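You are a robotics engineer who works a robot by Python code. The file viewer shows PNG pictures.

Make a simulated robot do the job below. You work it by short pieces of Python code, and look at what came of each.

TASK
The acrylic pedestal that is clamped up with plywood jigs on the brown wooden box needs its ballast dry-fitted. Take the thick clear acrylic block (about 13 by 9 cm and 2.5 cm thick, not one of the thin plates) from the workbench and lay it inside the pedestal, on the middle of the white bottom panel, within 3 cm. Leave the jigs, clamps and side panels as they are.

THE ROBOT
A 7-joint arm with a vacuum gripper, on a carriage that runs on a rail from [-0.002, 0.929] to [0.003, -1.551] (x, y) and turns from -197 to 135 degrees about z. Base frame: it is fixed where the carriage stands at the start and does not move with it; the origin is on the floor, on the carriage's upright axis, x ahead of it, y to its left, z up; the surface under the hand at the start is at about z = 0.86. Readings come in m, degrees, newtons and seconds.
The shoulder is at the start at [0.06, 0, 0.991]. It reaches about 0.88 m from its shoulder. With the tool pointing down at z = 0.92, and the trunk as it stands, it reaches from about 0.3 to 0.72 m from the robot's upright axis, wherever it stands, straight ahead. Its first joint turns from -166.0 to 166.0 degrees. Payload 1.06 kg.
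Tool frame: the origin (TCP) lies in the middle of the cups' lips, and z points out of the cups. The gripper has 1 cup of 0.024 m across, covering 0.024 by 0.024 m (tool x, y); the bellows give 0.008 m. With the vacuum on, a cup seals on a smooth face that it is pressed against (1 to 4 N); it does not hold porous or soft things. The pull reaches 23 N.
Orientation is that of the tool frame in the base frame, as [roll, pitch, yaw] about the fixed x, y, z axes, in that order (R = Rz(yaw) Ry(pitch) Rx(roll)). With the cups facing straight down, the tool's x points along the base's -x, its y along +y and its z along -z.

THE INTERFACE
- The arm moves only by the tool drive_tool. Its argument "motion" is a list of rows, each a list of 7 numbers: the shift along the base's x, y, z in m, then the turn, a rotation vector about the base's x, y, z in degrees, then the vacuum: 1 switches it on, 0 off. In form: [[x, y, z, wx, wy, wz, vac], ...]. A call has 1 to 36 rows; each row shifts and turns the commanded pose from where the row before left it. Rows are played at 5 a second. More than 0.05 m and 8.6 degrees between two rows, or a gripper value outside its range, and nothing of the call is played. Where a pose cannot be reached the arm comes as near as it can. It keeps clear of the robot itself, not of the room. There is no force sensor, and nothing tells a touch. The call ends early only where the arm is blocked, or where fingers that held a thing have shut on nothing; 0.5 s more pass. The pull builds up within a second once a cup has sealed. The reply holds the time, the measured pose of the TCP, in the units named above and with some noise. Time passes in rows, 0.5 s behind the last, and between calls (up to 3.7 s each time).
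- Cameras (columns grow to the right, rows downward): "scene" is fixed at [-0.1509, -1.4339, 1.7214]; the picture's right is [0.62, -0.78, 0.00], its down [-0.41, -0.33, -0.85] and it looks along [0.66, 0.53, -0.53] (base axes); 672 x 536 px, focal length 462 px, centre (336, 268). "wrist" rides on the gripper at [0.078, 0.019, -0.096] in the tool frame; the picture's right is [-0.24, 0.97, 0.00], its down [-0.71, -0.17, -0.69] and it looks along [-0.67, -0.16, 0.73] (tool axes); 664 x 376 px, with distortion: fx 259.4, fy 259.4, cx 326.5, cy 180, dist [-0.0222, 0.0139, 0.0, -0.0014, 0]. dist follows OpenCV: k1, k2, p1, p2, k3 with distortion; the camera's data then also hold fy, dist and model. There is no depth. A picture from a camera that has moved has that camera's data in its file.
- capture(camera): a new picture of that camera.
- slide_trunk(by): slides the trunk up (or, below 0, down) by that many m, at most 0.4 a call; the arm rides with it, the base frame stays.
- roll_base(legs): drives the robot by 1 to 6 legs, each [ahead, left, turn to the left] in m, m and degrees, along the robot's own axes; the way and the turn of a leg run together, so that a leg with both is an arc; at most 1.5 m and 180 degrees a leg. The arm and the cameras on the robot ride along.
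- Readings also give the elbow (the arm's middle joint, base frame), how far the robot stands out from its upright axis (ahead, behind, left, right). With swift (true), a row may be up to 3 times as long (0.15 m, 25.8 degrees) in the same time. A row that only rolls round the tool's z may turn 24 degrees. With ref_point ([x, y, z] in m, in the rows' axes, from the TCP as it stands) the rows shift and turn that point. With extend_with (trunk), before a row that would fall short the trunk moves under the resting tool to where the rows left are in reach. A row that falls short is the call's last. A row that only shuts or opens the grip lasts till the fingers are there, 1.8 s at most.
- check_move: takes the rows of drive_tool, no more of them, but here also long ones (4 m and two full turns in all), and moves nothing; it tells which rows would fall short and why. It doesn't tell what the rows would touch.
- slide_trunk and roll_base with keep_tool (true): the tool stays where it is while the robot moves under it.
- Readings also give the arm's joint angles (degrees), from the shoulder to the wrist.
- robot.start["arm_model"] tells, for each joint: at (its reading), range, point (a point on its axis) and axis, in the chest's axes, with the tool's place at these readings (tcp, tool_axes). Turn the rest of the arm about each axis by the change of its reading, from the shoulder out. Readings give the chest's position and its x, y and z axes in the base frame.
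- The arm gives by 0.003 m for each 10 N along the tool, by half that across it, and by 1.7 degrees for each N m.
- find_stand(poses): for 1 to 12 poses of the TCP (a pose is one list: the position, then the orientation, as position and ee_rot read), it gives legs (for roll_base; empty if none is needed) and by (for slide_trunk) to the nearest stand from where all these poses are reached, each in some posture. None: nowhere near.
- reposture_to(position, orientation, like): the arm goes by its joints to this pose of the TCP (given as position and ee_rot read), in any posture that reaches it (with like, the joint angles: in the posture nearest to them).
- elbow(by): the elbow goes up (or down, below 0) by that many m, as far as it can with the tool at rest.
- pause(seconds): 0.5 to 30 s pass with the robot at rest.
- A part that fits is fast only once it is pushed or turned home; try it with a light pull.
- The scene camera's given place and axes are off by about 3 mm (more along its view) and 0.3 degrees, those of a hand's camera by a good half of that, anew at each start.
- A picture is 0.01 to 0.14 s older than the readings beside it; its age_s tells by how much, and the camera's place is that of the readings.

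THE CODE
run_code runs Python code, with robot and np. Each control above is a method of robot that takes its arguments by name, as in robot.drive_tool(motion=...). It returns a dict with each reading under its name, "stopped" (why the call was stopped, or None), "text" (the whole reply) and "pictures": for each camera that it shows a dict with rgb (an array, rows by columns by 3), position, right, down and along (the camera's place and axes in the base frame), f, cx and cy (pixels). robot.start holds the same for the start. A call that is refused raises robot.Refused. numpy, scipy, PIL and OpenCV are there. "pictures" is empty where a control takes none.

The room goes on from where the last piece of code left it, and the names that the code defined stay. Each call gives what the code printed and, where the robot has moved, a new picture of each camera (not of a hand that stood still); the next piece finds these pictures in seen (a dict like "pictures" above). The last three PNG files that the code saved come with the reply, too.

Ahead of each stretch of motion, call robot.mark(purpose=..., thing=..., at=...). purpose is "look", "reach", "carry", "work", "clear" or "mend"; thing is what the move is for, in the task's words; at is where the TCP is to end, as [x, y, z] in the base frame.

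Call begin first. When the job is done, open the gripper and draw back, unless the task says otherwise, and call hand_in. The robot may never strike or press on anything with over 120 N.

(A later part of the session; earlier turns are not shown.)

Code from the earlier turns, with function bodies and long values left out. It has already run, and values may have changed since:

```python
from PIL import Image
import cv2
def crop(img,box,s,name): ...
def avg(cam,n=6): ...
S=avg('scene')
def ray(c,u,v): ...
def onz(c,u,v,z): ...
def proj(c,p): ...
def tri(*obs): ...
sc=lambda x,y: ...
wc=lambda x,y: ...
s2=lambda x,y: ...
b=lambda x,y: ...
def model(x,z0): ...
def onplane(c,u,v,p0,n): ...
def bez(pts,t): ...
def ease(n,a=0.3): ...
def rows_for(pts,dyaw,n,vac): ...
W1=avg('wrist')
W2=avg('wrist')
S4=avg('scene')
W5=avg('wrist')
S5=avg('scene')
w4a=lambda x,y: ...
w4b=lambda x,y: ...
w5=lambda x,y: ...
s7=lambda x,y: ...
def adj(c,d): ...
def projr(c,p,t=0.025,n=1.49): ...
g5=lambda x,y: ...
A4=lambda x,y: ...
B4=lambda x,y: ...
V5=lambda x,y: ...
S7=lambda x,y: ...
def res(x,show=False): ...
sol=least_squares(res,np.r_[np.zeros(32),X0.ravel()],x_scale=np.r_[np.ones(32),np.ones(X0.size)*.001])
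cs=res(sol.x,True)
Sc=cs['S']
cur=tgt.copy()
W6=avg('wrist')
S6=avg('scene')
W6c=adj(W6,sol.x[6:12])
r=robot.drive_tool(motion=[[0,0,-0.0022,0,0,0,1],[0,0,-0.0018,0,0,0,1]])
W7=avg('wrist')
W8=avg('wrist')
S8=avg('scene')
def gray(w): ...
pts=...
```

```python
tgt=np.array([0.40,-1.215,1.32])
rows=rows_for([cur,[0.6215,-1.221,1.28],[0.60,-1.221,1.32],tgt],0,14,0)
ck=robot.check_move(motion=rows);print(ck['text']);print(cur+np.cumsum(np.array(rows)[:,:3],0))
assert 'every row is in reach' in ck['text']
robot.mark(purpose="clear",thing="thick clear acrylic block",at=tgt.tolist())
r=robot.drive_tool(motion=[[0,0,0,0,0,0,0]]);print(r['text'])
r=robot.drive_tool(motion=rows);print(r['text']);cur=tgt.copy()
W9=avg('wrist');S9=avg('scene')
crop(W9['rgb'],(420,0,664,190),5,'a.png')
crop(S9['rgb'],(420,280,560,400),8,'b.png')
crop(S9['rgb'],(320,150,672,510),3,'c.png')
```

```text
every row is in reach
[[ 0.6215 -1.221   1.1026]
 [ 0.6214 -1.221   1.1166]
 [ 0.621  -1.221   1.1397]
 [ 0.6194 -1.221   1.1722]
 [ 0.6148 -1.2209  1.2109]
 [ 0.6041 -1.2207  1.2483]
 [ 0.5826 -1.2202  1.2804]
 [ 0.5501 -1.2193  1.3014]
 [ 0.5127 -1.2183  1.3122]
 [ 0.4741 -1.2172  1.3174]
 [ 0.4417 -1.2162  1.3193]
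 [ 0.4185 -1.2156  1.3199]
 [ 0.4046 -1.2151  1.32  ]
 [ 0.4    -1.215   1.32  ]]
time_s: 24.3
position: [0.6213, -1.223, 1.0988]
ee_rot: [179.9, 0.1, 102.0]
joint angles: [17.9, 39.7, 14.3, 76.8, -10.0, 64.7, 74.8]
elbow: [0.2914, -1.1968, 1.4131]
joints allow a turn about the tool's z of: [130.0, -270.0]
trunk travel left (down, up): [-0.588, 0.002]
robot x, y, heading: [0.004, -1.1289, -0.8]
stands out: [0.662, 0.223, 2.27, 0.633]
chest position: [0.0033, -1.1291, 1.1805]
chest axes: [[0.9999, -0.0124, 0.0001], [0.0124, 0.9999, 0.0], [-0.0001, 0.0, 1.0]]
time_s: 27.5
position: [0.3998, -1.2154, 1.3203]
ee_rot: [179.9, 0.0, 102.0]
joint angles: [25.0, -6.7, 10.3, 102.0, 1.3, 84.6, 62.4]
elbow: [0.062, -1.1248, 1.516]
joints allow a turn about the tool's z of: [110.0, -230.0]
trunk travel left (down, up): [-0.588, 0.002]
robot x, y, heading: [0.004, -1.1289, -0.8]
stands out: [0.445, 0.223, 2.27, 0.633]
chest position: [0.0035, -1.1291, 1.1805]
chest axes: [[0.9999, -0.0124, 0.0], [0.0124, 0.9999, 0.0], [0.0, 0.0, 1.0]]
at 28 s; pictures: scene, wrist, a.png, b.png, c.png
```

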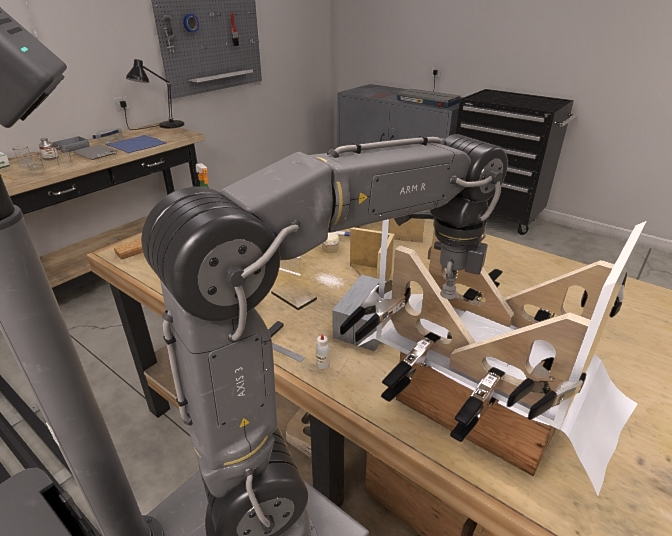

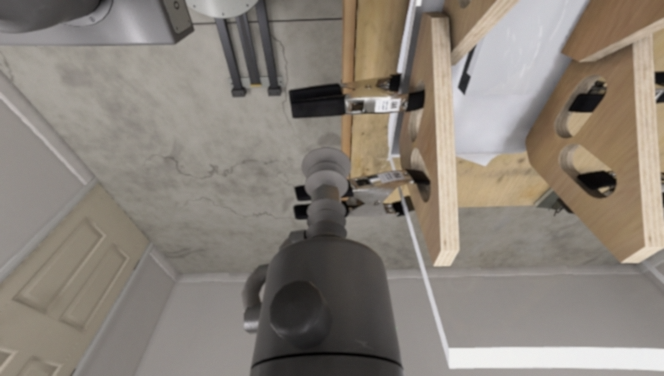

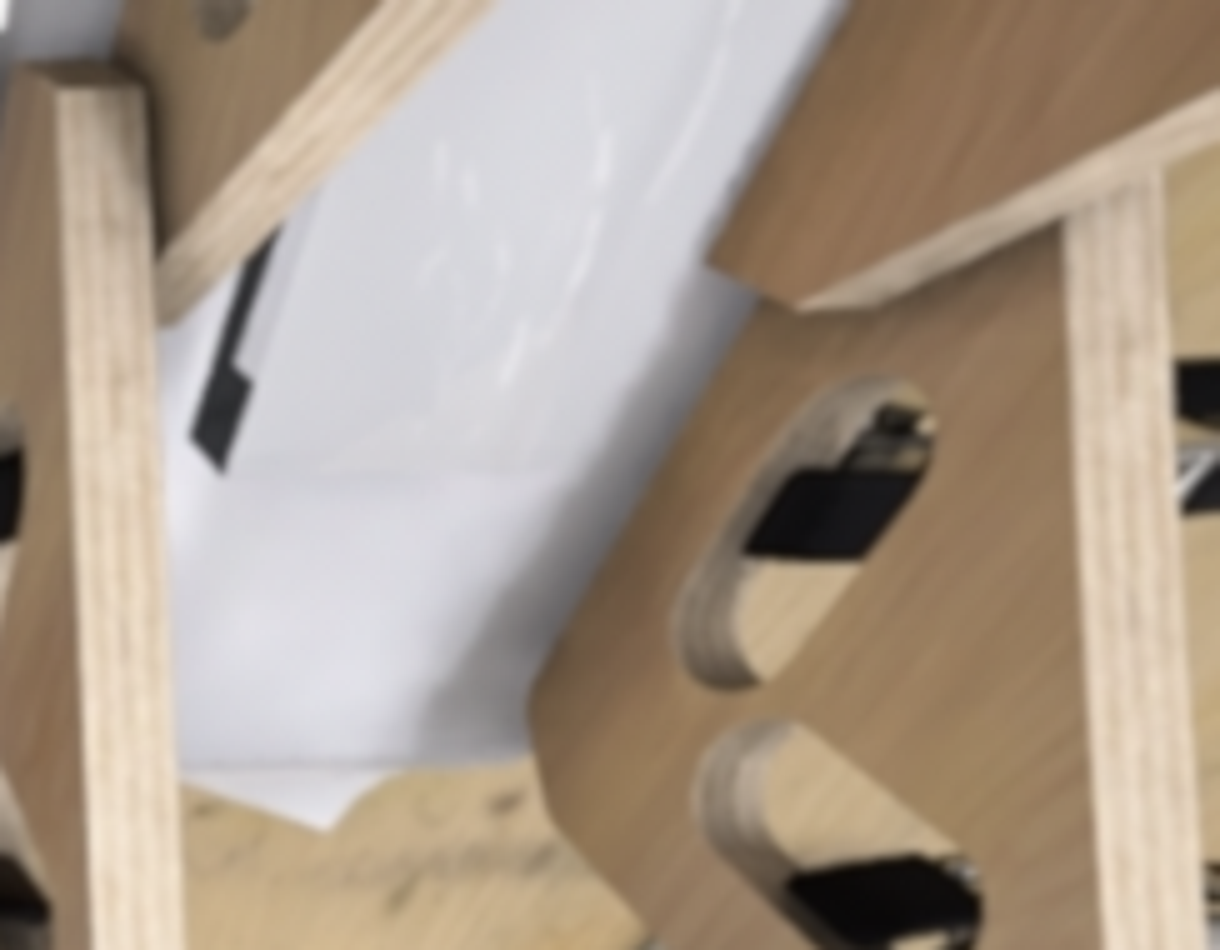

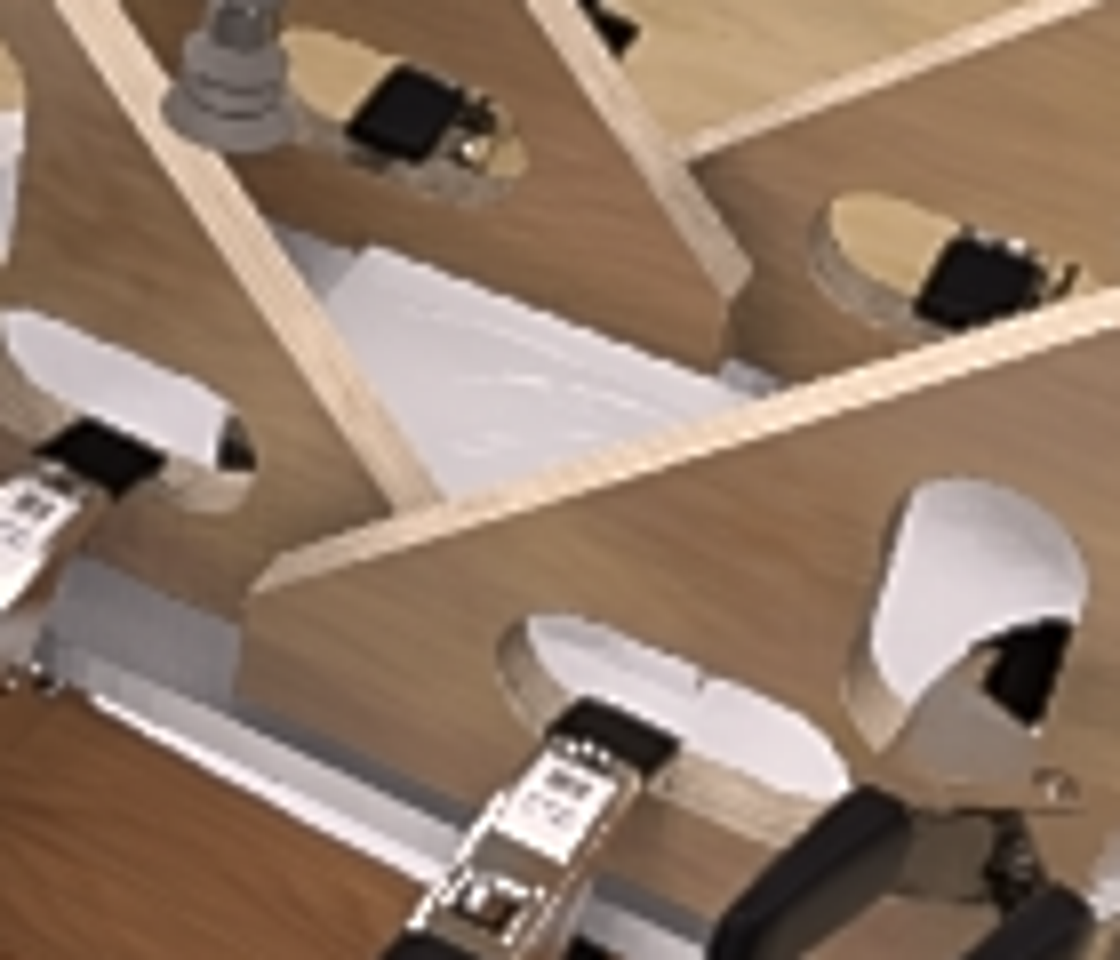

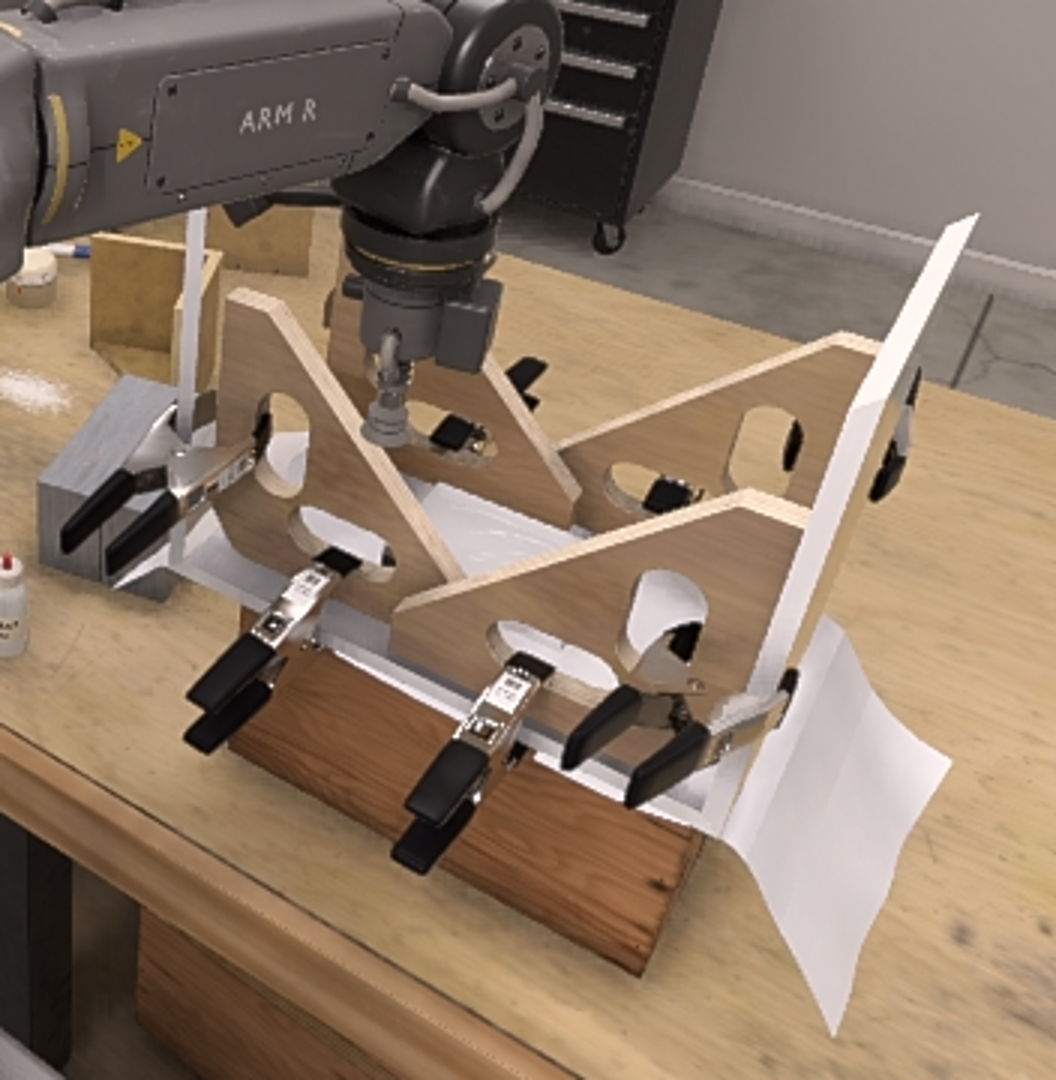

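```python
W9c=adj(W9,sol.x[6:12]);W9c['f']=W9c['fy']=cs['W5']['f']
a=onz(W9c,420+222/5,474/5,1.103);a0=onz(W9c,420+190/5,436/5,1.078);b_=onz(Sc,420+370/8,280+246/8,1.103)
m=(a+b_)/2;print(a,a0,b_,m,'off',np.linalg.norm(m[:2]-[0.6235,-1.219]))
S10=avg('scene')
for s_ in (S9,S10):
    p2,st,_=cv2.calcOpticalFlowPyrLK(gray(S),gray(s_),pts,None,winSize=(11,11),maxLevel=0);print([tuple(round(float(a),1) for a in q) for q in p2-pts])
```

```text
[ 0.5775 -1.2828  1.103 ] [ 0.5789 -1.2835  1.078 ] [ 0.6656 -1.1557  1.103 ] [ 0.6216 -1.2192  1.103 ] off 0.0019617405675565517
[(2.4, 1.7), (3.0, 1.5), (-0.7, 2.2), (-1.0, 2.1), (0.1, 0.1), (-0.3, 0.6), (-0.3, 0.2), (-0.2, 0.3), (-0.1, 0.2), (0.5, 0.2), (-0.1, 0.1), (0.0, -0.0), (-4.9, 31.9), (-0.1, -0.1)]
[(2.4, 1.7), (3.0, 1.5), (-0.7, 2.2), (-1.0, 2.1), (0.1, 0.1), (-0.3, 0.6), (-0.3, 0.2), (-0.2, 0.3), (-0.1, 0.2), (0.5, 0.2), (-0.1, 0.1), (-0.0, -0.0), (-5.0, 31.8), (-0.1, -0.1)]
at 28 s; pictures: none, as the robot has not moved
```

Request:
hand_in()

```text
Handed in.
```

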